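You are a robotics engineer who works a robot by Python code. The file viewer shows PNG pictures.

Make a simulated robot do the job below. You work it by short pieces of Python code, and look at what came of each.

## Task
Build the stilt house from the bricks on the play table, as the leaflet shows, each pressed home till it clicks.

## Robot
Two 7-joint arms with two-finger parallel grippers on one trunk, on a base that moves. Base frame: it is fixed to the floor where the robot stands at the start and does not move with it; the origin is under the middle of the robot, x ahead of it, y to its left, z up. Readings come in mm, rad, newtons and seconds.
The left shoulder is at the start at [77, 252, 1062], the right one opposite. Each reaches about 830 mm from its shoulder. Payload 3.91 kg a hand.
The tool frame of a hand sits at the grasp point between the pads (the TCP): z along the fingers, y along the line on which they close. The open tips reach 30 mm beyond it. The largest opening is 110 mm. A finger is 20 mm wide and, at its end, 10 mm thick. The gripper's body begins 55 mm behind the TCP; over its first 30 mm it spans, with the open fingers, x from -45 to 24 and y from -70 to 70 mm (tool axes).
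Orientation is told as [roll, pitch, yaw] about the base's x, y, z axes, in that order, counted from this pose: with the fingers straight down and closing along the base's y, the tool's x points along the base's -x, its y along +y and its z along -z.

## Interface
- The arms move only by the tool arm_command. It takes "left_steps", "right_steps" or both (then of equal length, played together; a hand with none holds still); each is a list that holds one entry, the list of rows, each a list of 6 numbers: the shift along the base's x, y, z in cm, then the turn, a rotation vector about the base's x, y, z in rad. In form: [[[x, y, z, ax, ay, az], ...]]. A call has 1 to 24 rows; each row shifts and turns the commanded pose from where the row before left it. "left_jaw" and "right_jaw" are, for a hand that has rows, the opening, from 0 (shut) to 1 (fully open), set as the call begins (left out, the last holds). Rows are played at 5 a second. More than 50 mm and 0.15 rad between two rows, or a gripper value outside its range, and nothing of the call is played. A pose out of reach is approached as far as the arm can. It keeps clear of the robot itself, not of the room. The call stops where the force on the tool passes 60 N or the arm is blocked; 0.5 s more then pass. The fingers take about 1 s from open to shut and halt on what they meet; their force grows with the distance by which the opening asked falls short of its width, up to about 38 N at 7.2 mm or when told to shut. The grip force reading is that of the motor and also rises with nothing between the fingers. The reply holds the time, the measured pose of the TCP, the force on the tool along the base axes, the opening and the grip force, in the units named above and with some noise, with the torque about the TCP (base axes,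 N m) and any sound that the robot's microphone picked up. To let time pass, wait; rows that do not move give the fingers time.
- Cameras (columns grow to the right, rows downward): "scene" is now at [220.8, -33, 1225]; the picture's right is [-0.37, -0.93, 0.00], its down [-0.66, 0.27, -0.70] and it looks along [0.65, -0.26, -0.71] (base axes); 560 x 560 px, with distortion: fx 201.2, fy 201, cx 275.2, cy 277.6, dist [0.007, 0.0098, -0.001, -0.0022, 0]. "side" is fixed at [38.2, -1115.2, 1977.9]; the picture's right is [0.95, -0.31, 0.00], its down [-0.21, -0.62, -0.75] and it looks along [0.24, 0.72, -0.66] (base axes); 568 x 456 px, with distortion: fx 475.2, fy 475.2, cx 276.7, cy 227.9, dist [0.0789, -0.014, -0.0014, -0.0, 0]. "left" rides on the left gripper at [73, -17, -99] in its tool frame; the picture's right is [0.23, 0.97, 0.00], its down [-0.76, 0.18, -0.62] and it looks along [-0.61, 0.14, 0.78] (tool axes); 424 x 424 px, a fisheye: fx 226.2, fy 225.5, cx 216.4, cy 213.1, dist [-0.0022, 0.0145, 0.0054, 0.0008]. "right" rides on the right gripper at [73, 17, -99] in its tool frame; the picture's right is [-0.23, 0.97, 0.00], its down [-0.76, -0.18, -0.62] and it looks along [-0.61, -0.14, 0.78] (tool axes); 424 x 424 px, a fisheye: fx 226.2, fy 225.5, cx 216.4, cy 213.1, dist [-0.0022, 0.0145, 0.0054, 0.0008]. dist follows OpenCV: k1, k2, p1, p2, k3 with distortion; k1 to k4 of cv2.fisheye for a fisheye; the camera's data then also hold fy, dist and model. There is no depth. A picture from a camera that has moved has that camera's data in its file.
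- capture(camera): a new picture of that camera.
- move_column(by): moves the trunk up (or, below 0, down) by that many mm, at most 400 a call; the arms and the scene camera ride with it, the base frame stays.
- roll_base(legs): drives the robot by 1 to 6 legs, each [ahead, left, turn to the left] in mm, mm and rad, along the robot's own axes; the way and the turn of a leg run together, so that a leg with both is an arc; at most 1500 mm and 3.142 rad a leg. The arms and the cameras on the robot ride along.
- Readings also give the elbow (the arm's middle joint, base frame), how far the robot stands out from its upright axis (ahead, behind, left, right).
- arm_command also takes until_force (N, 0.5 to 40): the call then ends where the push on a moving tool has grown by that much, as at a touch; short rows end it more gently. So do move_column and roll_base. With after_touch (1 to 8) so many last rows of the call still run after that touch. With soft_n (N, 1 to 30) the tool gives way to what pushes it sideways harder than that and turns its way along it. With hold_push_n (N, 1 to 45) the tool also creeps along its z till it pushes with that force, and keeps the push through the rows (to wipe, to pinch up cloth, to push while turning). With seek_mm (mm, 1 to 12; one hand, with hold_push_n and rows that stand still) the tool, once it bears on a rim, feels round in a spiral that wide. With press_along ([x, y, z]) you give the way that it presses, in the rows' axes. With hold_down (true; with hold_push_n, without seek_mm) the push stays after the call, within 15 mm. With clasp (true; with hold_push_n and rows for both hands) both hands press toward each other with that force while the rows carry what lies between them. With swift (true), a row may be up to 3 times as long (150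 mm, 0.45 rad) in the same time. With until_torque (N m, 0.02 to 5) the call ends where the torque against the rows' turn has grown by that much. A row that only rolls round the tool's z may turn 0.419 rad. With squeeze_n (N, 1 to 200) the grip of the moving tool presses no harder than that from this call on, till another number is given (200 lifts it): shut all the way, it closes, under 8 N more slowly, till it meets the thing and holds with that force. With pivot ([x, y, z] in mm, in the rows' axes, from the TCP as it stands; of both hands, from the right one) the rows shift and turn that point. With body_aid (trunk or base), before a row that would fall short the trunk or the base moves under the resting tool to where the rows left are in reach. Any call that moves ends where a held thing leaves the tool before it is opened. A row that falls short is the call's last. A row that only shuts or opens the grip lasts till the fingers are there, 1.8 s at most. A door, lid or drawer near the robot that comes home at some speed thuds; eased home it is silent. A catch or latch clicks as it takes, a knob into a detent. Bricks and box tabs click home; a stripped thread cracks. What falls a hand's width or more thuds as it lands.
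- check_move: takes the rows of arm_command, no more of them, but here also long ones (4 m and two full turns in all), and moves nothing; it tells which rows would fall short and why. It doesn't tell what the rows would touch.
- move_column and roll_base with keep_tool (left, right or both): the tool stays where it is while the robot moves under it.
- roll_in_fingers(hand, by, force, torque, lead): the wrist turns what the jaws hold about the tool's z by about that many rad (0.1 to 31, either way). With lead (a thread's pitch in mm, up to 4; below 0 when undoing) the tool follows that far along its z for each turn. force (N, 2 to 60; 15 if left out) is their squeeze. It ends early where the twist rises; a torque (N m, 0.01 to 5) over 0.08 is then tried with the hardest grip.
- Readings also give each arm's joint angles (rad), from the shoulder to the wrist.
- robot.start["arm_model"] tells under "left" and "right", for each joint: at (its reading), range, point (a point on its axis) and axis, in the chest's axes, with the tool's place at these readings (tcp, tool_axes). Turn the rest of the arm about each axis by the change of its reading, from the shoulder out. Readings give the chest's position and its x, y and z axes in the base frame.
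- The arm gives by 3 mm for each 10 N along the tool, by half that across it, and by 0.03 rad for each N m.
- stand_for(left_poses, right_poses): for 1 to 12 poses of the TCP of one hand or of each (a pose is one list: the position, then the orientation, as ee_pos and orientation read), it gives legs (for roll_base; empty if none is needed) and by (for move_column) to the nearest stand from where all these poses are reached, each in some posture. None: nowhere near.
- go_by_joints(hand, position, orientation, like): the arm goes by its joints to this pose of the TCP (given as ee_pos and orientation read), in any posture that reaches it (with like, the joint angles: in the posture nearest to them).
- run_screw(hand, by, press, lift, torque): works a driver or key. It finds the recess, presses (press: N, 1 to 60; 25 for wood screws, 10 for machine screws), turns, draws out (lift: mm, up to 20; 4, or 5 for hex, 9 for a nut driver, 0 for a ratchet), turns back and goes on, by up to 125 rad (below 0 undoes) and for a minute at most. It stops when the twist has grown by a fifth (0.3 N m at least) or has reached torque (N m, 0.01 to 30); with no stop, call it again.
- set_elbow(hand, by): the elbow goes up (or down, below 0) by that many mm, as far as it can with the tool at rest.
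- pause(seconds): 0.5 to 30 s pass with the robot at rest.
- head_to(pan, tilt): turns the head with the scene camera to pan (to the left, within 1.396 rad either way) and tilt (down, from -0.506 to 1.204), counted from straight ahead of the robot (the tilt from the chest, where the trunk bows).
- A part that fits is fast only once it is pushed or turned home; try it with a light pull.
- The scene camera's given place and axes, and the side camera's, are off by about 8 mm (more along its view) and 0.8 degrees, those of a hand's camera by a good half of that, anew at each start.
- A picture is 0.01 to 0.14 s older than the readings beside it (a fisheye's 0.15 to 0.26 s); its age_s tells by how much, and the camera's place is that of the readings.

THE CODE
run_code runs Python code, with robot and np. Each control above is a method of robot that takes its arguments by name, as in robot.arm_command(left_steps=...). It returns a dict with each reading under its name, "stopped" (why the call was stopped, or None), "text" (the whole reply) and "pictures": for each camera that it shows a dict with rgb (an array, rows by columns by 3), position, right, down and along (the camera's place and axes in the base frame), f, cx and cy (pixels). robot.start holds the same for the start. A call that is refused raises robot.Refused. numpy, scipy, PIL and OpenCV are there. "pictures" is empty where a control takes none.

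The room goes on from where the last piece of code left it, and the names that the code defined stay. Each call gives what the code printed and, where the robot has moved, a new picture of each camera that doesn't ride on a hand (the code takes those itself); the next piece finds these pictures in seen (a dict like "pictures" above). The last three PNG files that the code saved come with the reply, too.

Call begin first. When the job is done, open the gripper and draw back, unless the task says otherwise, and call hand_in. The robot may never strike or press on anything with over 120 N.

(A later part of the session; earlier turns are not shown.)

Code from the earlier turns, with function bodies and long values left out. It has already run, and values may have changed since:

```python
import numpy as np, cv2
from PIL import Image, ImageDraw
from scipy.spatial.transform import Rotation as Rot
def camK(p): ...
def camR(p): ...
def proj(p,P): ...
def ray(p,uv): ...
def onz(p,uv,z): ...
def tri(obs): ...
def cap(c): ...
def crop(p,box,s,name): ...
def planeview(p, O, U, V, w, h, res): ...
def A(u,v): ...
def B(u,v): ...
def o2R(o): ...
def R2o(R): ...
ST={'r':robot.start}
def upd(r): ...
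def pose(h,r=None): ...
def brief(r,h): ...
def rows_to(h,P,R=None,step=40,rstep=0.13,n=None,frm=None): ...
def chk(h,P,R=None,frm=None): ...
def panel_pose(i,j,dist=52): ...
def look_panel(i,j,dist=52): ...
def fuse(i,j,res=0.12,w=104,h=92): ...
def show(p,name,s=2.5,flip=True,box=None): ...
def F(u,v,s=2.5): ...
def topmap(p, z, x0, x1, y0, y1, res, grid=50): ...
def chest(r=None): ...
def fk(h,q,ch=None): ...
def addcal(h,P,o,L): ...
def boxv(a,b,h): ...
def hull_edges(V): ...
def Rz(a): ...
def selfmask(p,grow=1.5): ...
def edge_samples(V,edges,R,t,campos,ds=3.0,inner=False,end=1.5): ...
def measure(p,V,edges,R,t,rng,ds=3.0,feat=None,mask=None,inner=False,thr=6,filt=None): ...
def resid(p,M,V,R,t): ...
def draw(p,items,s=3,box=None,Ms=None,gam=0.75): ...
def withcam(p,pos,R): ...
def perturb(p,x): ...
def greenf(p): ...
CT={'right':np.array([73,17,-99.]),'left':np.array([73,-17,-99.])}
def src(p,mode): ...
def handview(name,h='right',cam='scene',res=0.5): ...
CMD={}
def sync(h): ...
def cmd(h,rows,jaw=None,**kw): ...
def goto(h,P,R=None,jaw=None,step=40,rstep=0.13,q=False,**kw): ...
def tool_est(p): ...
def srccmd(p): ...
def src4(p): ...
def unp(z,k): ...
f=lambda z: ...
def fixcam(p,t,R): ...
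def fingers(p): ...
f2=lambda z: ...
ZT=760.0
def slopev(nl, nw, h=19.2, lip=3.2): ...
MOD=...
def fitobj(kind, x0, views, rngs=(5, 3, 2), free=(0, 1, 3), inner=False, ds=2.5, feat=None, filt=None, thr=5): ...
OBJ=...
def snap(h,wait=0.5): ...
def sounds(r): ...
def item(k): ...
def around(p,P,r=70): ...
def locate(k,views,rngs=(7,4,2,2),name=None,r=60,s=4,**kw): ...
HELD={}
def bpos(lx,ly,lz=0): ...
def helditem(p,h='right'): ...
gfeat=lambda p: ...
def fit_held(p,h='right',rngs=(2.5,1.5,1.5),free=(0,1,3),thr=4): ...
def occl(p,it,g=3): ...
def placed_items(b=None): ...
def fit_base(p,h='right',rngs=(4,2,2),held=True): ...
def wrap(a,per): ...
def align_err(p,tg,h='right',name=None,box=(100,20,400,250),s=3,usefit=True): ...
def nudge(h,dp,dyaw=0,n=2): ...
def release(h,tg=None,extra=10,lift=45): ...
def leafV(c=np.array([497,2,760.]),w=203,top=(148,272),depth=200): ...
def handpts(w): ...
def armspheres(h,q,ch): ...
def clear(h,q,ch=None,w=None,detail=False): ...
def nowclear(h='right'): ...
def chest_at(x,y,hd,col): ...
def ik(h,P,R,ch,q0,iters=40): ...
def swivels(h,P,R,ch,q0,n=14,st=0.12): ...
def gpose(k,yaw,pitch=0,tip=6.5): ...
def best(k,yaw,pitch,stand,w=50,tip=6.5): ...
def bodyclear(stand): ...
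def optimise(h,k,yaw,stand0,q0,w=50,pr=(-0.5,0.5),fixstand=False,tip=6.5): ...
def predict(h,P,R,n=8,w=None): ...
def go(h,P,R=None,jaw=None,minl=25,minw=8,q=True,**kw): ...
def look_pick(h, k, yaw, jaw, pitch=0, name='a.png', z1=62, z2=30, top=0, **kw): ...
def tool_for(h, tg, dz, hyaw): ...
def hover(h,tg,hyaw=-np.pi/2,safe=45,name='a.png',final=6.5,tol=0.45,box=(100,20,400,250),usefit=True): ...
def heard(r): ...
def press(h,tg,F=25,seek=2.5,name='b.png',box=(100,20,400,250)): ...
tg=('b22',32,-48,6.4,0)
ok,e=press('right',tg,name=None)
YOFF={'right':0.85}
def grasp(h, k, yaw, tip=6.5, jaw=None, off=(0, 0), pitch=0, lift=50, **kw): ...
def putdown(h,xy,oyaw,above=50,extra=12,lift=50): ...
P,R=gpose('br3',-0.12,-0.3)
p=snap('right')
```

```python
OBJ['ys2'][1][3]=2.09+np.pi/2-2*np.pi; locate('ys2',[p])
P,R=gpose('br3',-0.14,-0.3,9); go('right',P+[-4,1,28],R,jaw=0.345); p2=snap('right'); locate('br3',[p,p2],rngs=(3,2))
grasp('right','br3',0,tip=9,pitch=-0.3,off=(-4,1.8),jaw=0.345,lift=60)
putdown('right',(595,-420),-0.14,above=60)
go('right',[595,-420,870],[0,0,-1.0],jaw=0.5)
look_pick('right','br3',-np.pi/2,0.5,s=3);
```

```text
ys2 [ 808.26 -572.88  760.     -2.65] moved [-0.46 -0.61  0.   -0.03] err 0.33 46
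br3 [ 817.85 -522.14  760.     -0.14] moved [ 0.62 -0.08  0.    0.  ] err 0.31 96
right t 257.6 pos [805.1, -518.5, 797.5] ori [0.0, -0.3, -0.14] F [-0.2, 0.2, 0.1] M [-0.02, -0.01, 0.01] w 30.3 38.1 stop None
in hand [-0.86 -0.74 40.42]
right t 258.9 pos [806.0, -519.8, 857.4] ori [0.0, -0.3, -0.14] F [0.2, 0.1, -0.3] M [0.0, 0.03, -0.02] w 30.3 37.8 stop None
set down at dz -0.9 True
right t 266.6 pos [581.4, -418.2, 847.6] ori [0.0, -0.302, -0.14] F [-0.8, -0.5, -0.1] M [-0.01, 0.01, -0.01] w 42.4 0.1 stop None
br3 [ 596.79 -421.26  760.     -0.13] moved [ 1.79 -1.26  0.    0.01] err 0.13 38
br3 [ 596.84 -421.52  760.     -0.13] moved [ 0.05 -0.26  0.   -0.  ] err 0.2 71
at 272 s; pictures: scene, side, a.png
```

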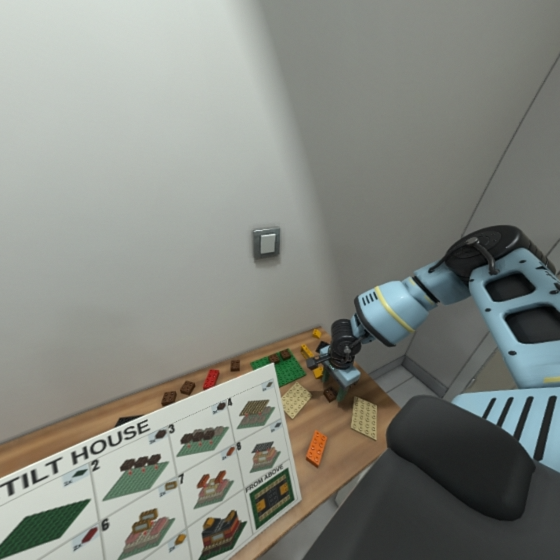

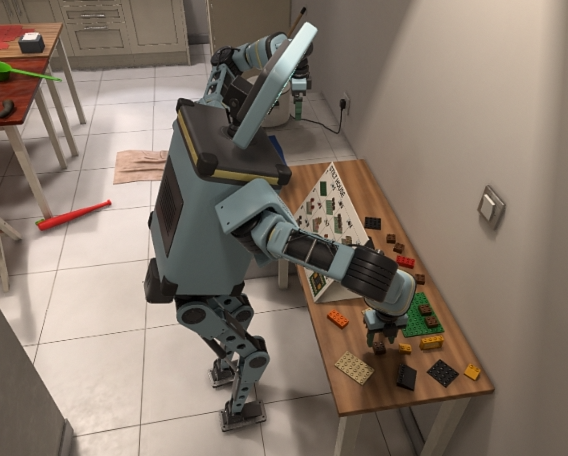

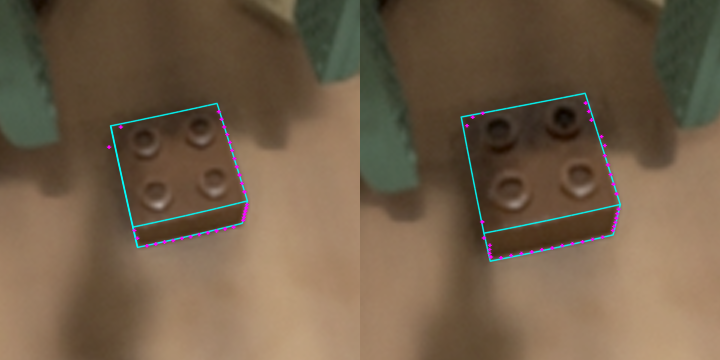

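```python
grasp('right','br3',-np.pi/2,jaw=0.45,lift=55)
tg=('b22',32,48,6.4,0)
hover('right',tg,safe=50); print(nowclear())
def push(h,tg,F=18,n=8,name=None,box=(100,20,400,250)):
    r=cmd(h,[[0]*6]*n,hold_push_n=F); brief(r,h); print(heard(r),r.get(h+'_mean force'))
    p=snap(h); e,dy=align_err(p,tg,h,name=name,s=2.5,box=box)
    return any('click' in l for l in heard(r)),e
ok,e=push('right',tg)
```

```text
right t 275.9 pos [596.2, -421.8, 797.0] ori [-0.001, -0.003, -1.699] F [0.6, 0.3, 0.7] M [0.01, -0.01, 0.0] w 30.1 38.2 stop None
in hand [ 0.79  0.77 36.97]
right t 277.2 pos [595.5, -421.2, 851.7] ori [-0.001, -0.001, -1.699] F [0.7, -0.2, -0.1] M [-0.02, 0.01, 0.01] w 30.1 37.7 stop None
base [ 767.1   -339.359  759.397   -0.149] 0.05 106 held corr [-0.078  0.441  0.   ] 70 -> err [  0.72  -0.58 -49.78] 0.0004
Traceback (most recent call last):
  File "code43", line 4, in <module>
    hover('right',tg,safe=50); print(nowclear())
    ~~~~~^^^^^^^^^^^^^^^^^^^^
  File "code38", line 9, in hover
    P,R=tool_for(h,tg,13,hyaw); go(h,P,R,step=12)
                                ~~^^^^^^^^^^^^^^^
  File "code37", line 13, in go
    if 'every row' not in c: raise RuntimeError(c)
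                             ^^^^^^^^^^^^^^^^^^^^^
RuntimeError: right hand would fall short: row 2, 3, 4 (row 2: joint 1, 2 at its end (1 is at the shoulder); short by 10.0 mm and 0.0 rad; another posture of the arm reaches the last pose; with body_aid the robot looks for a place from which the rows are in reach)
at 280 s; pictures: scene, side
```

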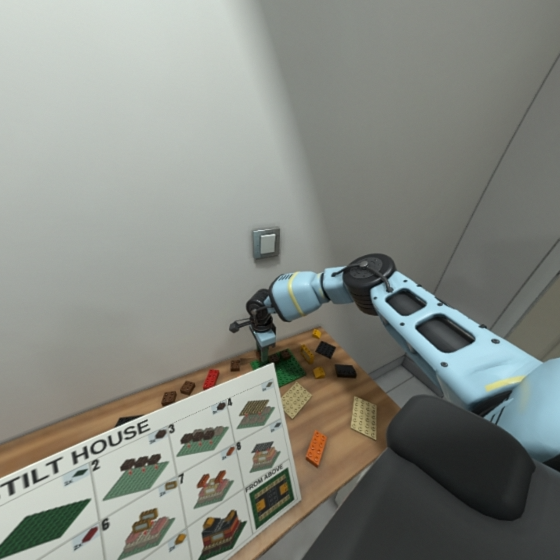

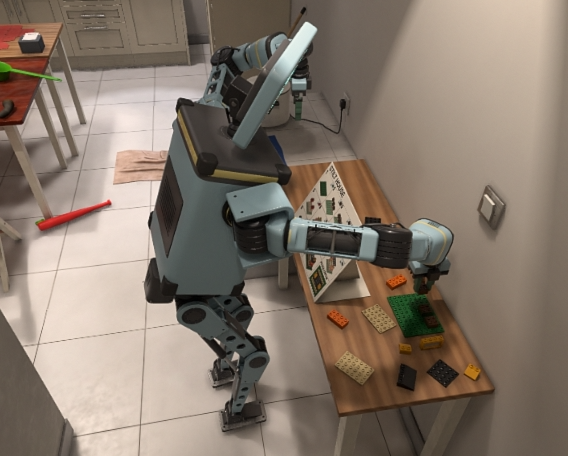

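```python
r=upd(robot.move_column(by=-70,keep_tool='right')); brief(r,'right'); sync('right'); sync('left'); print(r['right_joint angles'],nowclear(),nowclear('left'))
hover('right',tg,safe=45); print(nowclear())
def push(h,tg,F=18,n=8,name=None,box=(100,20,400,250)):
    r=cmd(h,[[0]*6]*n,hold_push_n=F); brief(r,h); print(heard(r),r.get(h+'_mean force'))
    p=snap(h); e,dy=align_err(p,tg,h,name=name,s=2.5,box=box)
    return any('click' in l for l in heard(r)),e
ok,e=push('right',tg)
```

```text
right t 281.9 pos [804.5, -296.7, 853.1] ori [-0.003, 0.005, -1.72] F [0.0, -0.1, -0.2] M [0.01, 0.0, 0.04] w 30.1 37.9 stop None
[-0.862, 2.454, 0.988, 1.433, -1.325, 1.157, -0.78] leaf 101(fore) wall 25(hand) leaf 141(hand) wall 328(wrist)
base [ 767.872 -338.961  759.57    -0.149] 0.06 104 held corr [0.162 0.416 0.001] 71 -> err [  0.79   0.02 -44.68] -0.0005
base [ 767.982 -338.553  760.327   -0.147] 0.05 102 held corr [-0.021  0.41   0.002] 71 -> err [  0.09   0.29 -12.02] 0.0005
base [ 767.471 -338.553  759.947   -0.147] 0.04 100 held corr [0.017 0.318 0.001] 72 -> err [-0.54 -0.01 -6.19] 0.002
base [ 767.739 -339.388  759.915   -0.147] 0.05 102 held corr [0.014 0.351 0.001] 70 -> err [ 0.3  -0.74 -6.29] 0.0017
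base [ 767.501 -339.367  759.599   -0.146] 0.06 101 held corr [0.029 0.428 0.001] 71 -> err [-0.01  0.71 -6.27] 0.0013
leaf 94(fore) wall 25(hand)
right t 289.8 pos [806.1, -297.3, 807.0] ori [-0.001, 0.001, -1.718] F [-3.3, -3.8, 17.8] M [0.13, 0.25, 0.07] w 30.1 37.6 stop None
[] [-2.6, -3.13, 15.51]
base [ 767.604 -338.918  758.961   -0.147] 0.06 102 held corr [-0.017  0.377  0.001] 70 -> err [-0.14  0.69 -5.12] 0.0005
at 290 s; pictures: scene, side, a.png
```

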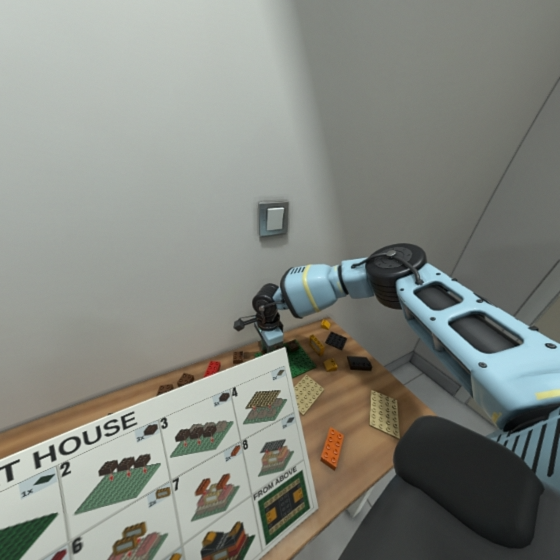

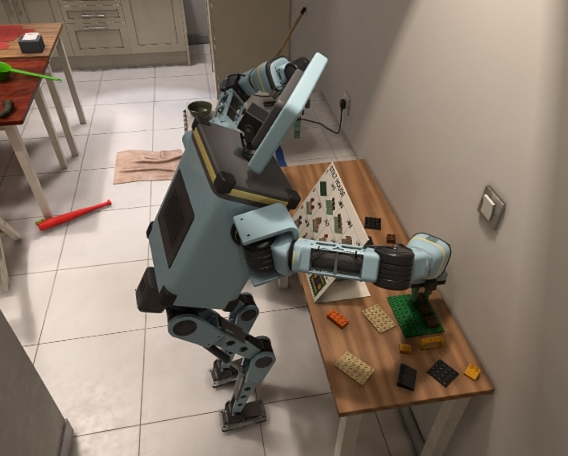

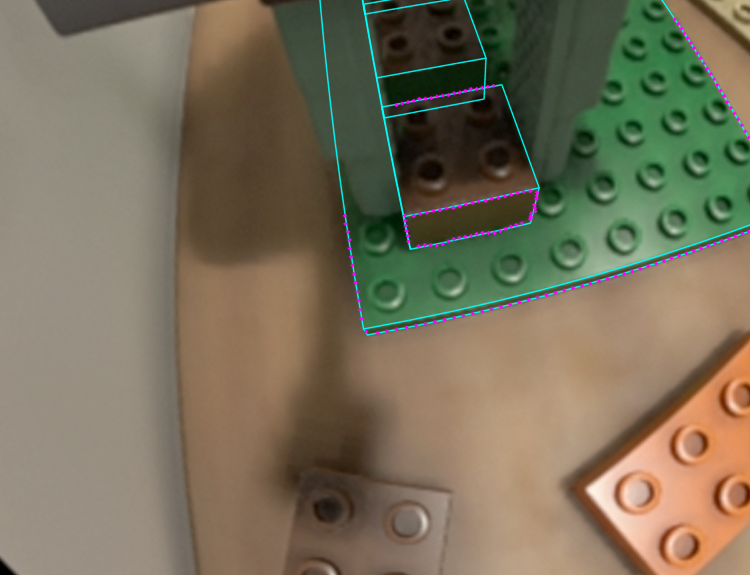

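```python
sync('right'); nudge('right',[0,0.5,1.5]); 
p=snap('right'); e,dy=align_err(p,tg)
ok,e=press('right',tg,name=None)
if ok and abs(e[2])<1.6: release('right',tg,lift=70)
```

```text
base [ 767.556 -338.662  759.263   -0.146] 0.06 102 held corr [0.013 0.348 0.001] 70 -> err [-0.17  0.73 -5.1 ] 0.0018
right t 308.0 pos [806.2, -295.5, 807.6] ori [-0.001, 0.0, -1.727] F [-1.9, 0.1, 7.7] M [0.08, -0.05, 0.04] w 30.1 38.2 stop None
['the right tool went since the first touch: [0.9, 2.1, 0.0]'] [-0.07, -0.2, 8.06]
base [ 768.992 -339.395  759.424   -0.144] 0.04 63 held corr [-0.034  0.421  0.002] 67 -> err [-0.33 -2.18 -5.15] 0.0081
at 309 s; pictures: scene, side
```

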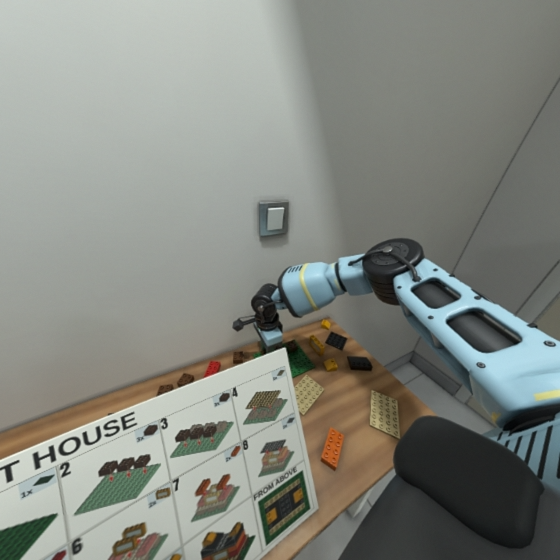

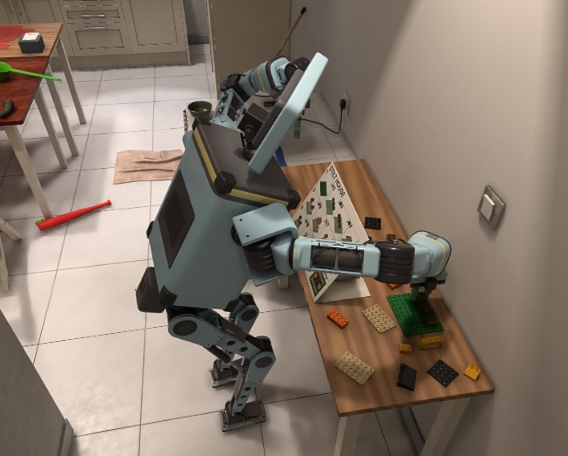

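```python
sync('right'); nudge('right',[-0.3,-1.8,3],0.006); 
p=snap('right'); e,dy=align_err(p,tg); print(R2o(p['tR']))
b=fit_base(p)[0]
def studs(im,p,b,s,box,z=10.0,r=4.8,nx=8,ny=10,o=(0,0)):
    im=np.ascontiguousarray(im[::-1,::-1])
    a=np.linspace(0,2*np.pi,24)
    for i in range(nx):
        for j in range(ny):
            C=np.c_[o[0]+(i-(nx-1)/2)*16+r*np.cos(a),o[1]+(j-(ny-1)/2)*16+r*np.sin(a),np.full(24,z)]@Rz(b[3]).T+b[:3]
            uv=(proj(p,C)+0.5-np.array(box[:2]))*s-0.5
            cv2.polylines(im,[(uv*16).astype(np.int32)],True,(255,255,0),1,cv2.LINE_AA,4)
    return np.ascontiguousarray(im[::-1,::-1])
box=(110,85,300,235)
d,(R,t),Mh=fit_held(p)
Image.fromarray(studs(draw(p,[(MOD['b22'],R,t),(MOD['base'],Rz(b[3]),b[:3])],6,box),p,b,6,box)).save('a.png')
```

```text
base [ 768.532 -336.618  760.783   -0.145] 0.05 105 held corr [0.005 0.364 0.001] 67 -> err [ 0.19  3.15 -5.12] -0.0007
[-0.00037502  0.0011307  -1.71657828]
at 310 s; pictures: scene, side, a.png
```

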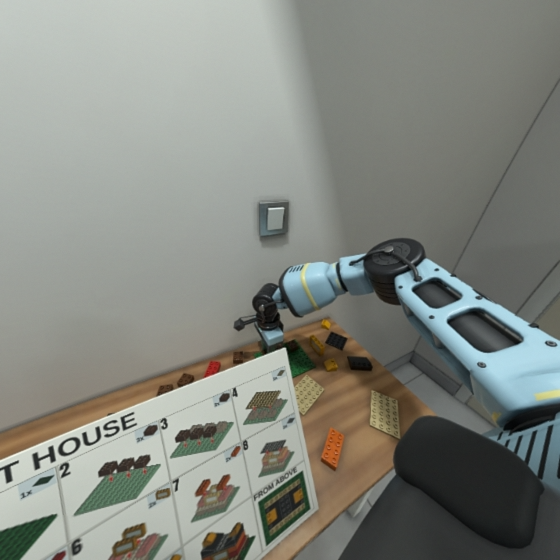

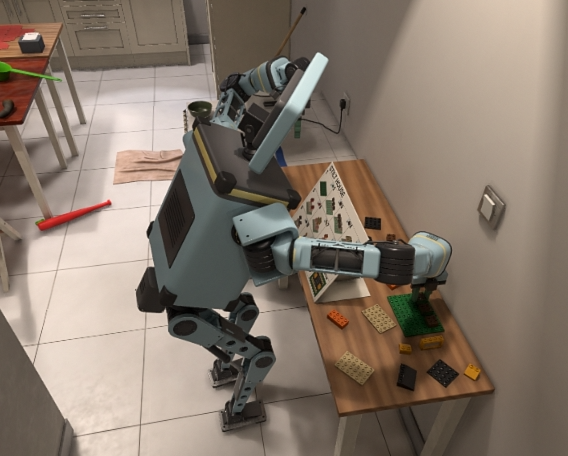

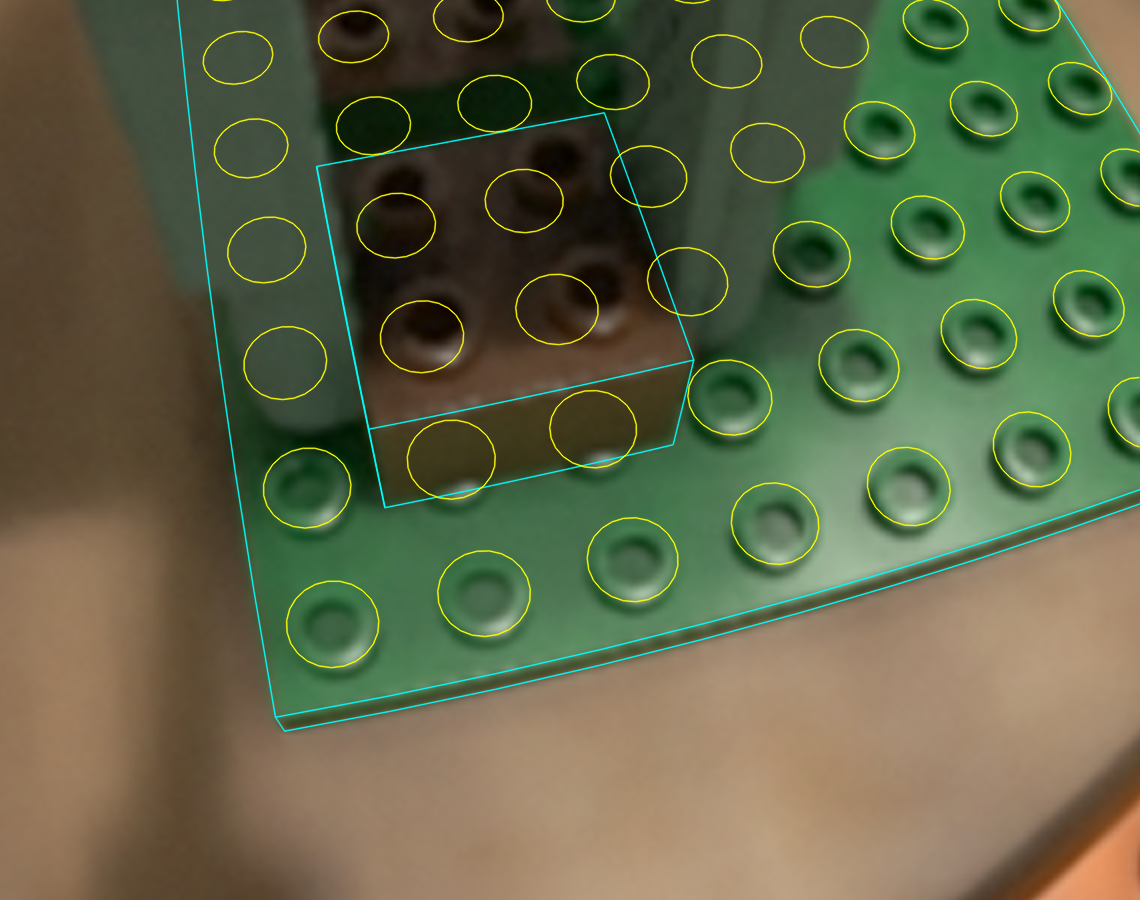

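```python
def rel(p,tg,h='right',rngs=(6,3,2,2)):
    b,e,n,Mb=fit_base(p,h,rngs); d,(R,t),Mh=fit_held(p,h); OBJ['base'][1]=np.r_[b[:2],ZT,b[3]]
    T=b[:3]+Rz(b[3])@np.array(tg[1:4]); return T-t,wrap(b[3]+tg[4]-np.arctan2(R[1,0],R[0,0]),np.pi/2),n
nudge('right',[0,2,3]); prev=None
for d in [(0,0,0),(0,0,0),(0,0.5,0),(0,0.5,0),(0,0.5,0),(0,-0.5,0),(0,-0.5,0),(0.5,0,0),(0.5,0,0),(-0.5,0,0),(-0.5,0,0),(0,0,-0.5),(0,0,-0.5),(0,0,1)]:
    r=nudge('right',d); p=snap('right'); e,dy,n=rel(p,tg)
    print(d,'moved',None if prev is None else (prev-e).round(2),'err',e.round(2),round(dy,4),n,r['right_ee_pos'],p['raw']['position']); prev=e
```

```text
(0, 0, 0) moved None err [ 0.04  1.61 -7.76] -0.0005 103 [807.1, -297.4, 810.3] [ 834.3 -228.5  908.7]
(0, 0, 0) moved [ 0.   -0.07 -0.01] err [ 0.04  1.68 -7.75] 0.0002 103 [807.1, -297.5, 810.2] [ 834.4 -228.5  908.7]
(0, 0.5, 0) moved [ 0.09 -0.04 -1.09] err [-0.05  1.71 -6.66] -0.0002 104 [806.6, -296.5, 808.6] [ 833.7 -228.   908. ]
(0, 0.5, 0) moved [-0.84  0.6   0.  ] err [ 0.78  1.12 -6.66] -0.0009 104 [805.3, -295.7, 809.7] [ 833.7 -227.7  908.3]
(0, 0.5, 0) moved [ 0.57  0.74 -0.13] err [ 0.22  0.38 -6.53] -0.0004 102 [805.7, -294.6, 808.9] [ 833.4 -226.4  908.9]
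(0, -0.5, 0) moved [-0.53 -0.79  0.13] err [ 0.74  1.17 -6.66] -0.0009 103 [805.0, -296.6, 808.2] [ 834.  -226.7  907.5]
(0, -0.5, 0) moved [-0.05  0.06 -0.06] err [ 0.8   1.11 -6.6 ] -0.0009 103 [805.0, -296.6, 808.3] [ 834.  -226.7  907.4]
(0.5, 0, 0) moved [-0.02  0.01  0.  ] err [ 0.81  1.11 -6.6 ] -0.0013 103 [805.0, -296.6, 808.3] [ 834.  -226.7  907.4]
(0.5, 0, 0) moved [ 1.49  0.27 -0.06] err [-0.68  0.83 -6.55] -0.0001 101 [808.0, -296.4, 809.1] [ 834.9 -227.5  908.9]
(-0.5, 0, 0) moved [-0.86  0.59  0.09] err [ 0.18  0.25 -6.63] -0.0014 102 [805.7, -296.1, 808.7] [ 835.3 -226.9  909.4]
(-0.5, 0, 0) moved [-0.04 -0.04 -0.06] err [ 0.22  0.28 -6.58] -0.0011 102 [805.7, -296.2, 808.8] [ 835.2 -226.9  909.3]
(0, 0, -0.5) moved [-0.55 -0.8   0.04] err [ 0.76  1.08 -6.62] -0.0013 103 [804.4, -296.0, 809.5] [ 834.8 -228.   908.4]
(0, 0, -0.5) moved [ 0.01  0.02 -0.05] err [ 0.76  1.06 -6.57] -0.0001 104 [804.4, -296.0, 809.5] [ 834.8 -228.   908.4]
(0, 0, 1) moved [-0.01  0.03  0.07] err [ 0.77  1.03 -6.63] -0.0006 103 [804.4, -295.9, 809.5] [ 834.8 -228.   908.4]
at 325 s; pictures: scene, side
```

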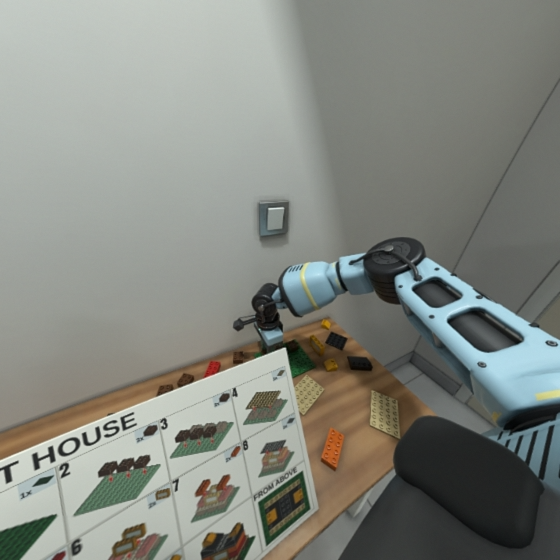

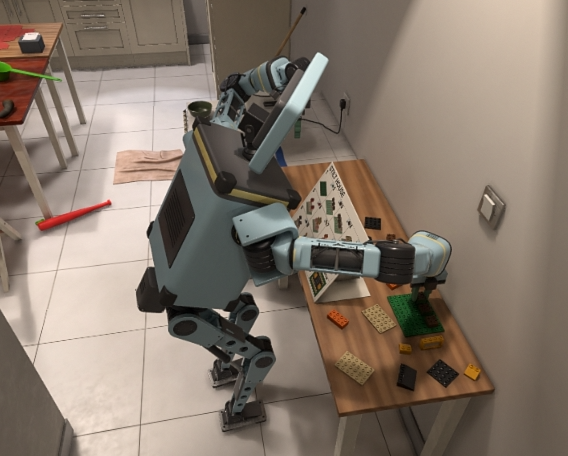

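```python
PER={'b22':np.pi/2,'p44':np.pi/2,'s34':2*np.pi,'s22':2*np.pi}
def rel(p,tg,h='right',rngs=(6,3,2,2)):
    b,e,n,Mb=fit_base(p,h,rngs); d,(R,t),Mh=fit_held(p,h); OBJ['base'][1]=np.r_[b[:2],ZT,b[3]]
    T=b[:3]+Rz(b[3])@np.array(tg[1:4]); return T-t,wrap(b[3]+tg[4]-np.arctan2(R[1,0],R[0,0]),PER.get(tg[0],np.pi)),n
def fixz(h,dz):
    # the held part is really dz lower than modelled: slide it along the camera ray
    H=HELD[h]; v=H['t']+np.array([8,0,-8])-CT[h]; H['t']=H['t']+v/v[2]*dz
def touch(h,F=2.5,n=14,st=0.05):
    return cmd(h,[[0,0,-st,0,0,0]]*n,until_force=F)
LOG=[]
def probe(h,tg):
    r=touch(h); p=snap(h); e,dy,n=rel(p,tg,h); f=ST['r'].get(h+'_mean force')
    print('touch',bool(r['stopped']),'err',e.round(2),round(dy,4),n,'F',f,heard(r)); LOG.append((tg,e,dy)); return e,dy,r
e,dy,r=probe('right',tg)
fixz('right',-e[2]-4.3); print(HELD['right']['t'])
p=snap('right'); e,dy,n=rel(p,tg); print(e)
for i in range(8):
    if np.hypot(*e[:2])<0.35 or e[2]>-3.5: break
    nudge('right',[0,0,2.0],n=1); nudge('right',[e[0],e[1],0],dy,n=1)
    e,dy,r=probe('right',tg)
```

```text
touch True err [ 0.29  0.74 -5.07] 0.001 102 F [0.19, -0.24, 0.15] []
[ 0.40215035  0.75333002 37.73204269]
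[ 0.42089464  1.13379389 -4.29012724]
touch True err [-0.33 -0.23 -3.59] -0.0012 101 F [-0.37, 0.05, 0.01] []
touch True err [-0.31 -0.23 -3.49] 0.0011 100 F [0.14, 0.27, 0.27] []
at 336 s; pictures: scene, side
```

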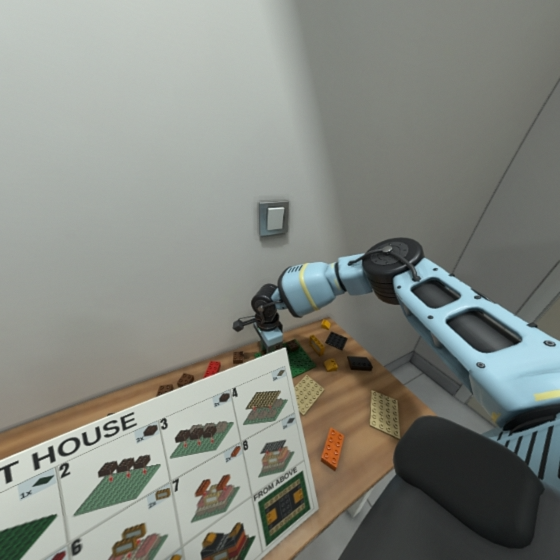

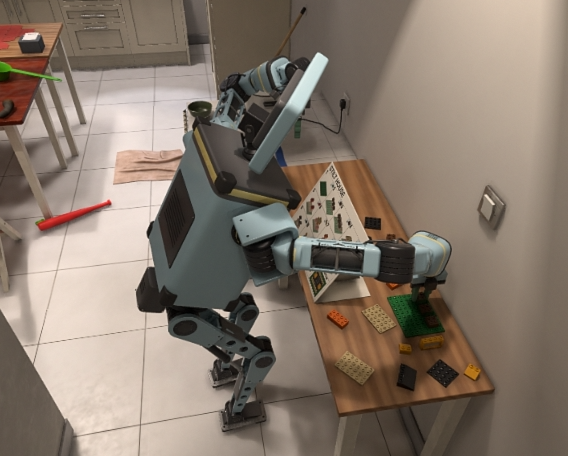

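```python
for F in(8,14,20,28):
    ok,e=push('right',tg,F=F,n=6)
    if ok: break
```

```text
right t 337.3 pos [806.1, -297.2, 806.9] ori [0.0, 0.001, -1.709] F [-2.1, -0.3, 7.3] M [-0.05, 0.05, -0.02] w 30.1 37.7 stop None
[] [-1.54, -0.97, 7.3]
base [ 768.662 -339.618  758.842   -0.136] 0.04 101 held corr [-0.011  0.206  0.001] 72 -> err [-0.26 -0.22 -3.06] 0.0016
right t 339.2 pos [806.2, -296.3, 802.5] ori [0.0, 0.001, -1.709] F [-2.9, -1.4, 14.5] M [-0.07, 0.12, 0.0] w 30.1 37.8 stop None
['heard: click'] [-2.2, -1.37, 10.97]
base [ 768.755 -339.055  758.475   -0.134] 0.05 100 held corr [0.008 0.223 0.001] 72 -> err [-0.33 -0.26 -0.22] 0.0018
at 340 s; pictures: scene, side
```

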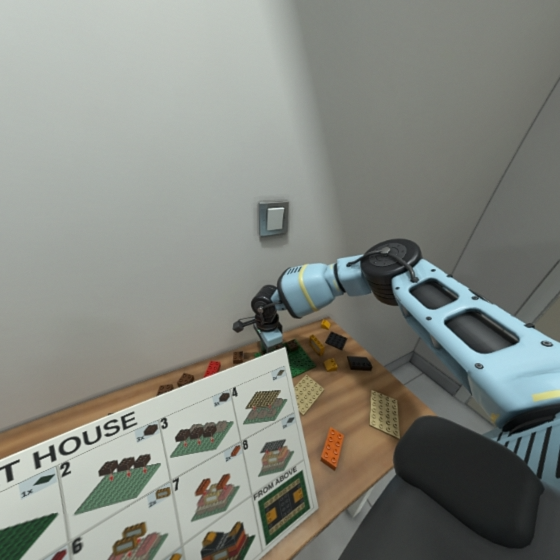

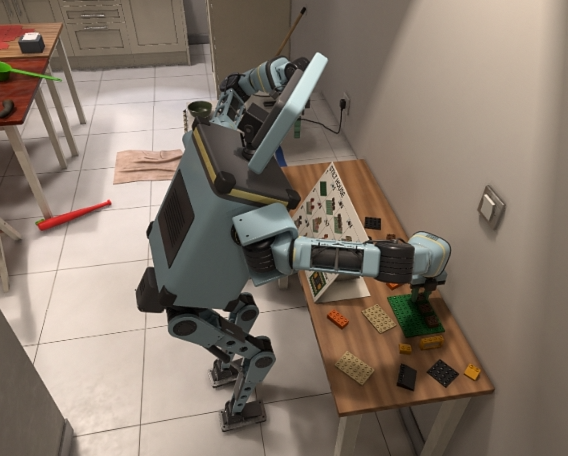

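```python
release('right',tg,lift=70)
go('right',[750,-380,900],[0,0,-0.9])
p=snap('right')
for k in('or2','br4','tan1'): locate(k,[p])
def best2(P,R,stand,w=50):
    ch=chest_at(*stand); yaw=R2o(R)[2]
    for q0 in([-0.95,2.42,0.7,1.8,-1.9,1.0,-1.6-yaw],[-0.9,2.3,0.6,1.8,-1.2,1.0,-2.2-yaw],[-0.8,1.7,0.8,2.2,-1.7,1.2,-2.3-yaw]):
        Q=swivels('right',P,R,ch,q0,n=8,st=0.15)
        if Q: break
    if not Q: return None
    return [(int(fk('right',q,ch)[2][3][2]),)+tuple(int(v) for v in clear('right',q,ch,w)) for q in Q][::2]
S1=(285,100,0.38,90); print(bodyclear(S1))
for k,yaw,pt in[('br4',-0.5,-0.3),('or2',0.21,0),('or2',-1.36,0),('red1',-0.67,-0.3),('br5',-0.8,-0.3),('br6',-0.5,-0.3),('red2',-0.94,0.15),('bs2',-0.25,0.2),('bp2',-0.49,-0.1)]:
    print(k,best2(*gpose(k,yaw,pt),S1))
print('site',best2(np.array([735,-335,802.]),o2R([0,0,-1.7]),S1))
print('stage',best2(np.array([595,-420,797.]),o2R([0,0,-1.7]),S1))
print(ST['r']['robot x, y, heading'],ST['r']['chest position'])
```

```text
right t 343.0 pos [805.0, -296.7, 867.1] ori [0.0, 0.001, -1.709] F [-0.1, 0.3, 0.3] M [-0.02, 0.01, -0.04] w 40.3 0.0 stop None
or2 [ 776.56 -206.71  760.      0.21] moved [-0.11 -0.86  0.    0.  ] err 0.05 36
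br4 [ 857.32 -217.33  760.     -0.52] moved [-0.09 -0.11  0.   -0.02] err 0.3 59
tan1 [ 648.39 -320.53  760.      1.75] moved [-0.92  0.31  0.   -0.  ] err 0.21 99
34.79643161051371
br4 [(1270, 84, 18), (1256, 80, 18), (1233, 74, 18), (1204, 65, 18), (1178, 58, 18), (1158, 54, 18), (1145, 51, 18), (1140, 50, 17), (1140, 50, 17)]
or2 [(1266, 64, 73), (1240, 56, 74), (1205, 48, 74), (1173, 43, 74), (1156, 40, 74), (1148, 38, 74), (1142, 38, 74), (1139, 37, 74), (1140, 37, 74)]
or2 [(1266, 64, 62), (1240, 56, 62), (1205, 48, 62), (1173, 43, 62), (1156, 40, 62), (1148, 39, 62), (1142, 38, 62), (1139, 37, 62), (1140, 37, 62)]
red1 [(1263, 79, 33), (1245, 78, 33), (1218, 74, 33), (1189, 70, 33), (1162, 65, 33), (1140, 55, 32)]
br5 [(1229, 87, 24), (1201, 86, 24), (1171, 71, 24), (1142, 50, 24)]
br6 [(1211, 74, 42), (1182, 73, 43), (1150, 57, 43)]
red2 [(1270, 69, 69), (1255, 66, 70), (1230, 62, 72), (1201, 57, 75), (1174, 51, 79), (1152, 45, 82), (1140, 43, 82)]
bs2 [(1226, 67, 53), (1200, 67, 53), (1171, 67, 54), (1142, 50, 56)]
bp2 None
site [(908, 59, 88), (945, 68, 88), (988, 75, 88), (1033, 80, 88), (1074, 82, 88), (1109, 84, 88), (1134, 85, 88), (1141, 85, 88), (1141, 85, 88)]
stage [(928, 103, 215), (971, 103, 215), (1020, 103, 215), (1070, 103, 215), (1119, 103, 215), (1140, 103, 215), (1140, 103, 215), (1140, 103, 215), (1140, 103, 215)]
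[222.4, 0.8, -0.0] [273.8, -1.8, 1124.9]
at 345 s; pictures: scene, side
```

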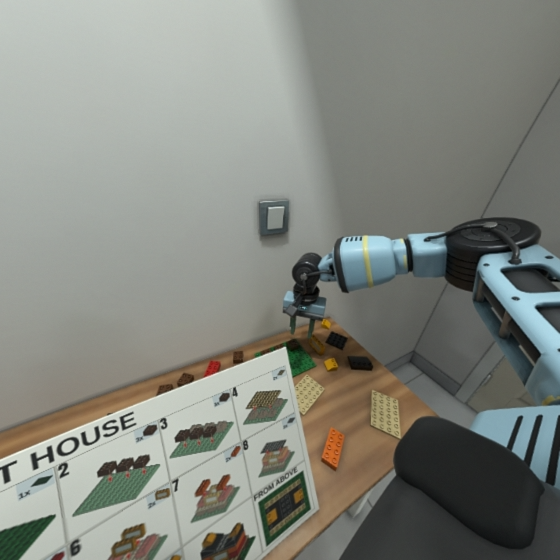

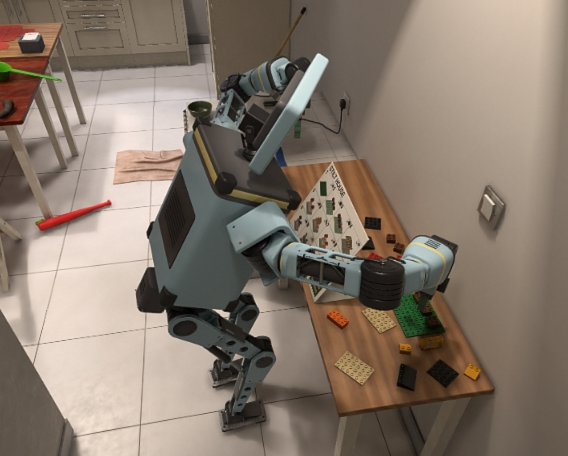

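```python
def drive(x,y,hd,keep='right'):
    x0,y0,h0=ST['r']['robot x, y, heading']; dh=hd-h0
    d=Rz(-(h0+dh/2))@np.array([x-x0,y-y0,0])
    if abs(dh)>1e-3: d*=(dh/2)/np.sin(dh/2)
    kw=dict(keep_tool=keep) if keep else {}
    r=upd(robot.roll_base(legs=[[float(d[0]),float(d[1]),float(dh)]],**kw)); sync('right'); sync('left')
    print(r['robot x, y, heading'],r['stopped'],r['right_ee_pos'],nowclear(),r['right_joint angles'],r['right_elbow'],'| left',r['left_ee_pos'],nowclear('left'),heard(r))
    return r
def column(by,keep='right'):
    kw=dict(keep_tool=keep) if keep else {}
    r=upd(robot.move_column(by=by,**kw)); sync('right'); sync('left'); print(r['chest position'],r['stopped'],nowclear(),nowclear('left'))
column(45)
drive(245,55,0.19)
drive(280,100,0.38)
```

```text
[261.2, 0.4, 1171.4] None leaf 91(hand) wall 70(hand) leaf 167(hand) wall 330(wrist)
[243.4, 56.7, 0.189] None [748.9, -381.4, 899.8] leaf 92(hand) wall 69(hand) [-0.557, 1.714, 0.689, 1.77, -1.555, 1.265, -1.749] [474.2, -489.0, 1179.2] | left [550.5, 447.4, 1174.5] leaf 258(hand) wall 393(wrist) []
[281.1, 93.3, 0.388] None [750.0, -379.6, 897.9] leaf 93(hand) wall 69(hand) [-0.546, 1.075, 1.025, 1.901, -1.833, 1.648, -1.965] [446.4, -438.6, 1073.5] | left [506.0, 541.9, 1174.2] leaf 350(hand) wall 451(wrist) []
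at 351 s; pictures: scene, side
```

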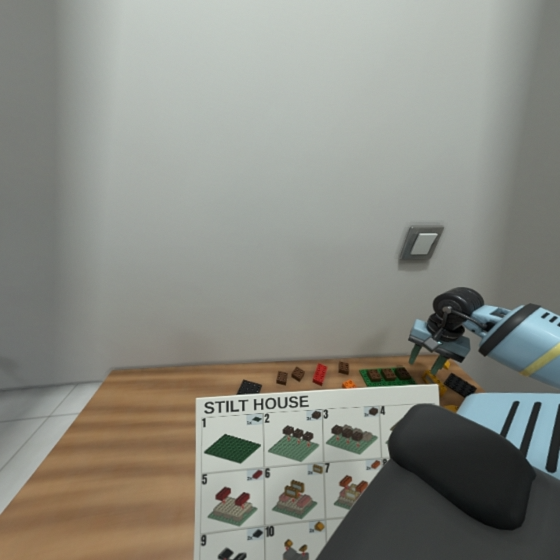

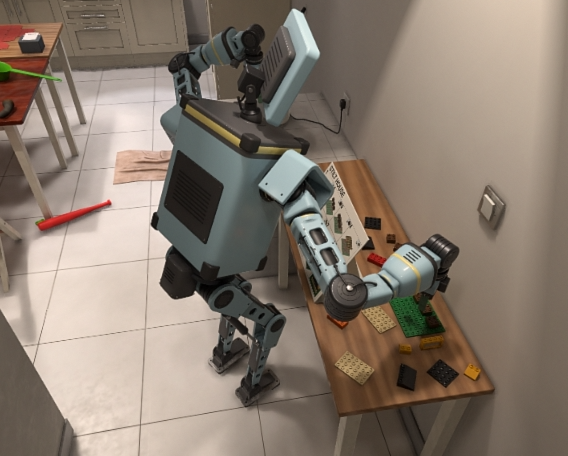

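```python
def elbow(by,h='right'):
    r=upd(robot.set_elbow(hand=h,by=by)); sync(h); print('elbow',r[h+'_elbow'],r[h+'_joint angles'],nowclear(h),r['stopped'])
def steps(h,P,R=None,jaw=None,ds=70,da=0.35,verbose=False,**kw):
    t0,R0=CMD[h]; R=R0 if R is None else (o2R(R) if np.ndim(R)==1 else R); P=np.array(P,float); rv=Rot.from_matrix(R@R0.T).as_rotvec()
    n=max(1,int(np.ceil(np.linalg.norm(P-t0)/ds)),int(np.ceil(np.linalg.norm(rv)/da))); m=np.array([999.,999])
    for s in np.linspace(0,1,n+1)[1:]:
        r=go(h,t0+(P-t0)*s,Rot.from_rotvec(rv*s).as_matrix()@R0,jaw=jaw,step=25,**kw); m=np.minimum(m,clear(h,r[h+'_joint angles']))
        if verbose: print(r[h+'_ee_pos'],nowclear(h),r[h+'_elbow'],r[h+'_joint angles'])
    print('at',r[h+'_ee_pos'],'min clear',m.round(),'elbow',r[h+'_elbow'],r[h+'_joint angles'])
    return r
elbow(120)
P,R=gpose('br4',-0.52,-0.3,9)
steps('right',[800,-330,865],R,jaw=0.45,verbose=True)
steps('right',P+[-10,0,65],R,verbose=True)
p=snap('right')
for k in('br4','or2','red1'): locate(k,[p])
Image.fromarray(draw(p,[item(k) for k in('br4','or2','red1')],2.5,(40,0,400,250))).save('a.png')
```

```text
elbow [454.9, -448.6, 1147.7] [-1.021, 1.185, 1.222, 1.883, -1.695, 1.382, -1.916] leaf 93(hand) wall 68(hand) None
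[774.9, -354.8, 882.5] leaf 79(hand) wall 60(hand) [470.8, -445.2, 1128.0] [-0.846, 1.215, 1.033, 1.958, -1.901, 1.326, -1.946]
[799.6, -329.8, 863.8] leaf 71(fore) wall 50(hand) [489.1, -440.8, 1130.7] [-0.848, 1.278, 0.949, 2.016, -2.084, 1.199, -1.943]
at [799.6, -329.8, 863.8] min clear [71. 50.] elbow [489.1, -440.8, 1130.7] [-0.848, 1.278, 0.949, 2.016, -2.084, 1.199, -1.943]
[819.1, -272.0, 864.4] leaf 51(fore) wall 39(hand) [543.0, -428.2, 1139.6] [-0.824, 1.454, 0.871, 2.04, -2.089, 1.199, -1.735]
[839.3, -214.8, 864.1] leaf 55(fore) wall 28(hand) [606.7, -398.6, 1169.4] [-0.843, 1.677, 0.819, 2.019, -2.063, 1.162, -1.531]
at [839.3, -214.8, 864.1] min clear [51. 28.] elbow [606.7, -398.6, 1169.4] [-0.843, 1.677, 0.819, 2.019, -2.063, 1.162, -1.531]
br4 [ 857.52 -216.37  760.     -0.51] moved [0.2  0.96 0.   0.01] err 0.25 47
or2 [ 776.83 -203.49  760.      0.22] moved [0.27 3.22 0.   0.  ] err 0.26 84
red1 [ 852.32 -128.44  760.     -0.67] moved [ 0.64  1.17  0.   -0.  ] err 0.39 85
at 357 s; pictures: scene, side, a.png
```

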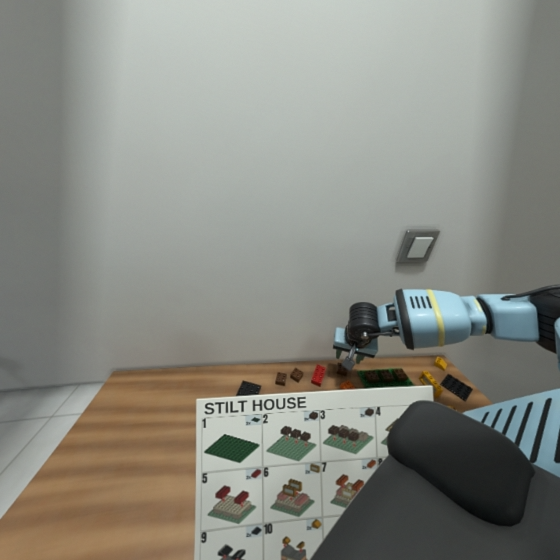

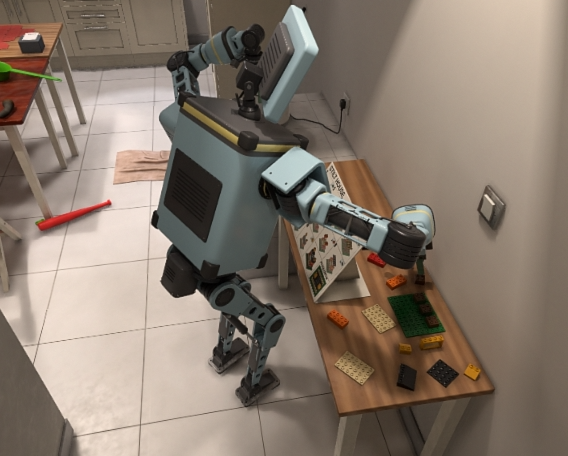

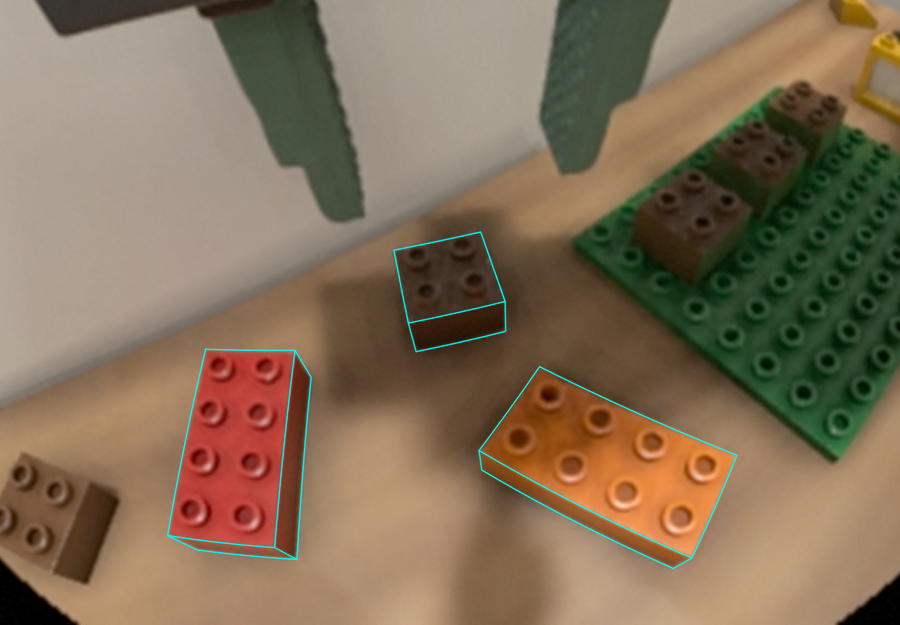

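```python
P,R=gpose('br4',OBJ['br4'][1][3],-0.3,9); go('right',P+[0,0,30],R); p2=snap('right'); locate('br4',[p,p2],rngs=(3,2))
grasp('right','br4',0,tip=9,pitch=-0.3,jaw=0.42,lift=65); print(nowclear())
def to_stage(k,xy,oyaw,z=865):
    steps('right',[780,-340,z])
    H=HELD['right']; R=Rz(oyaw)@H['R'].T; P=np.array([xy[0],xy[1],ZT])-R@H['t']
    steps('right',[P[0],P[1],max(z,P[2]+50)],R)
    putdown('right',xy,oyaw,above=45)
to_stage('br4',(597,-422),-0.14)
steps('right',[597,-422,870],[0,0,-1.7],jaw=0.5,da=0.6)
look_pick('right','br4',-np.pi/2,0.5,s=3);
```

```text
br4 [ 857.55 -216.19  760.     -0.52] moved [ 0.04  0.18  0.   -0.01] err 0.29 94
right t 363.4 pos [848.8, -211.8, 796.7] ori [-0.001, -0.298, -0.52] F [-0.7, 0.2, 0.4] M [-0.03, -0.01, -0.02] w 30.7 37.5 stop None
in hand [ 2.49  1.02 38.92]
right t 364.7 pos [849.2, -211.2, 863.4] ori [-0.001, -0.298, -0.52] F [0.5, -0.2, -0.1] M [-0.02, 0.0, 0.01] w 30.7 38.5 stop None
leaf 67(fore) wall 18(hand)
at [779.3, -341.8, 865.4] min clear [47. 36.] elbow [447.0, -439.1, 1084.7] [-0.583, 1.103, 0.805, 2.053, -2.166, 1.335, -2.07]
at [586.4, -423.6, 864.6] min clear [ 60. 129.] elbow [231.5, -380.5, 1111.8] [-0.995, 0.459, 1.148, 2.215, -1.944, 1.094, -3.007]
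set down at dz 1.2 True
right t 376.7 pos [586.2, -420.7, 849.6] ori [0.001, -0.302, -0.135] F [0.2, 0.0, -0.3] M [-0.01, 0.0, 0.03] w 42.5 0.0 stop None
at [597.7, -420.7, 871.6] min clear [ 86. 214.] elbow [292.2, -391.5, 1041.1] [-0.689, 0.579, 1.169, 2.117, -1.972, 1.677, -1.435]
br4 [ 597.05 -423.44  760.     -0.14] moved [ 0.05 -1.44  0.   -0.  ] err 0.14 50
br4 [ 597.2  -423.6   760.     -0.15] moved [ 0.15 -0.16  0.   -0.  ] err 0.28 101
at 383 s; pictures: scene, side, a.png
```

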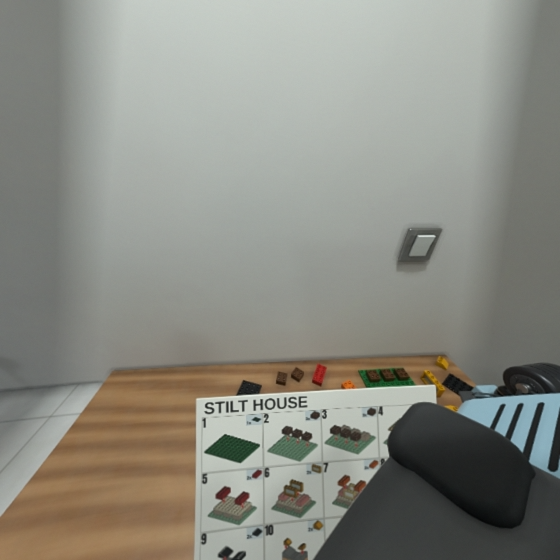

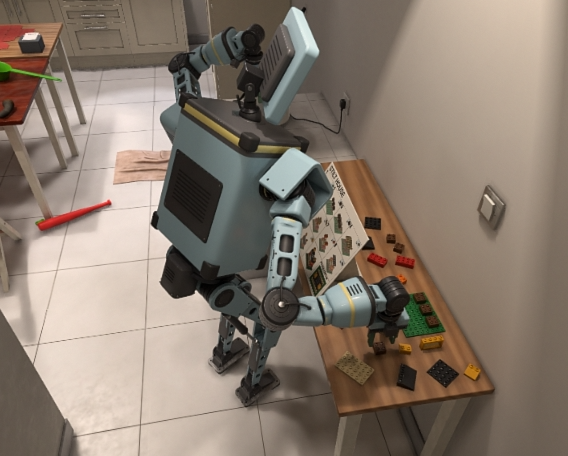

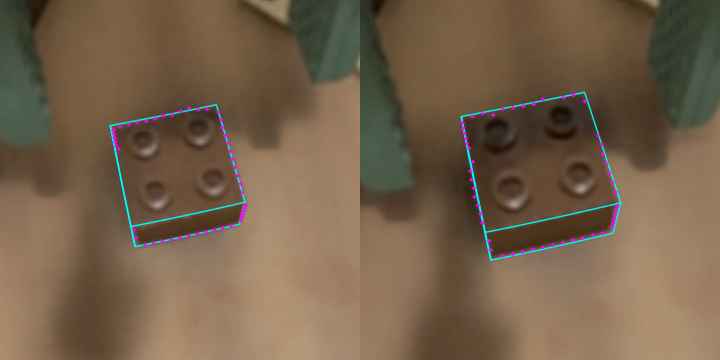

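```python
def approach(h,tg,hyaw=-np.pi/2,safe=45,name='a.png',box=(100,20,400,250)):
    P,R=tool_for(h,tg,safe,hyaw); t=CMD[h][0]
    if t[2]<P[2]-2: go(h,[t[0],t[1],P[2]])
    steps(h,[P[0],P[1],max(P[2],t[2])],R,ds=100,da=0.6)
    go(h,P,R); p=snap(h); e,dy,n=rel(p,tg,h); print('high',e.round(2),round(dy,4),n)
    P,R=tool_for(h,tg,13,hyaw); go(h,P,R,step=12)
    p=snap(h); e,dy=align_err(p,tg,h,name=name,s=2.5,box=box)
    assert np.hypot(*e[:2])<5 and abs(dy)<0.08
    return e,dy
def seat(h,tg,e,dy,side=(2.0,0),tries=10,bias=(-0.3,-0.2)):
    # first touch on the stud tops (on purpose 2 mm aside) gives the height; then hop until it drops into the lead-in
    nudge(h,[e[0]+side[0],e[1]+side[1],e[2]+7.0],dy)
    e,dy,r=probe(h,tg)
    assert r['stopped'] and abs(e[2]+4.3)<2.5
    fixz(h,-e[2]-4.3); e,dy,n=rel(snap(h,0),tg,h)
    return hop(h,tg,e,dy,tries,bias)
def hop(h,tg,e,dy,tries=10,bias=(-0.3,-0.2)):
    for i in range(tries):
        assert np.hypot(*e[:2])<5 and abs(dy)<0.05
        nudge(h,[0,0,2.0],n=1); nudge(h,[e[0]-bias[0],e[1]-bias[1],0],dy,n=1)
        e,dy,r=probe(h,tg)
        if e[2]>-3.8: return True,e,dy
    return False,e,dy
def home(h,tg,Fs=(14,20,28),name=None):
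    for F in Fs:
        ok,e=push(h,tg,F=F,n=7,name=name)
        if ok: break
    return ok,e
grasp('right','br4',-np.pi/2,jaw=0.45,lift=55)
tg=('b22',-32,-48,6.4,0)
e,dy=approach('right',tg)
ok,e,dy=seat('right',tg,e,dy)
if ok:
    ok,e=home('right',tg)
    if ok and abs(e[2])<1.0: release('right',tg,lift=65)
```

```text
right t 387.8 pos [597.1, -422.7, 797.8] ori [-0.004, 0.0, -1.718] F [0.3, 0.3, -0.8] M [0.02, 0.02, 0.01] w 30.4 37.7 stop None
in hand [-0.32  0.67 37.32]
right t 389.1 pos [596.6, -422.3, 853.9] ori [-0.004, 0.0, -1.718] F [-0.2, -0.7, 0.6] M [-0.01, 0.0, -0.04] w 30.4 38.4 stop None
at [728.4, -381.9, 854.6] min clear [96. 89.] elbow [423.1, -424.9, 1040.4] [-0.452, 0.956, 0.885, 1.909, -1.955, 1.625, -1.197]
high [  1.39  -0.22 -47.85] 0.0071 120
base [ 769.951 -339.424  758.452   -0.133] 0.08 99 held corr [0.159 0.452 0.003] 71 -> err [ -0.46  -1.22 -15.23] -0.002
touch True err [-2.77  1.18 -5.6 ] -0.0005 90 F [-0.37, 0.09, 0.5] []
touch True err [ 0.22 -1.49 -4.26] 0.0002 64 F [0.08, -0.18, 0.62] []
touch True err [-0.43  6.25 -4.34] 0.0002 65 F [0.04, 0.04, -0.12] []
Traceback (most recent call last):
  File "code54", line 33, in <module>
    ok,e,dy=seat('right',tg,e,dy)
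            ~~~~^^^^^^^^^^^^^^^^^
  File "code54", line 17, in seat
    return hop(h,tg,e,dy,tries,bias)
  File "code54", line 20, in hop
    assert np.hypot(*e[:2])<5 and abs(dy)<0.05
           ^^^^^^^^^^^^^^^^^^^^^^^^^^^^^^^^^^^
AssertionError
at 403 s; pictures: scene, side, a.png
```

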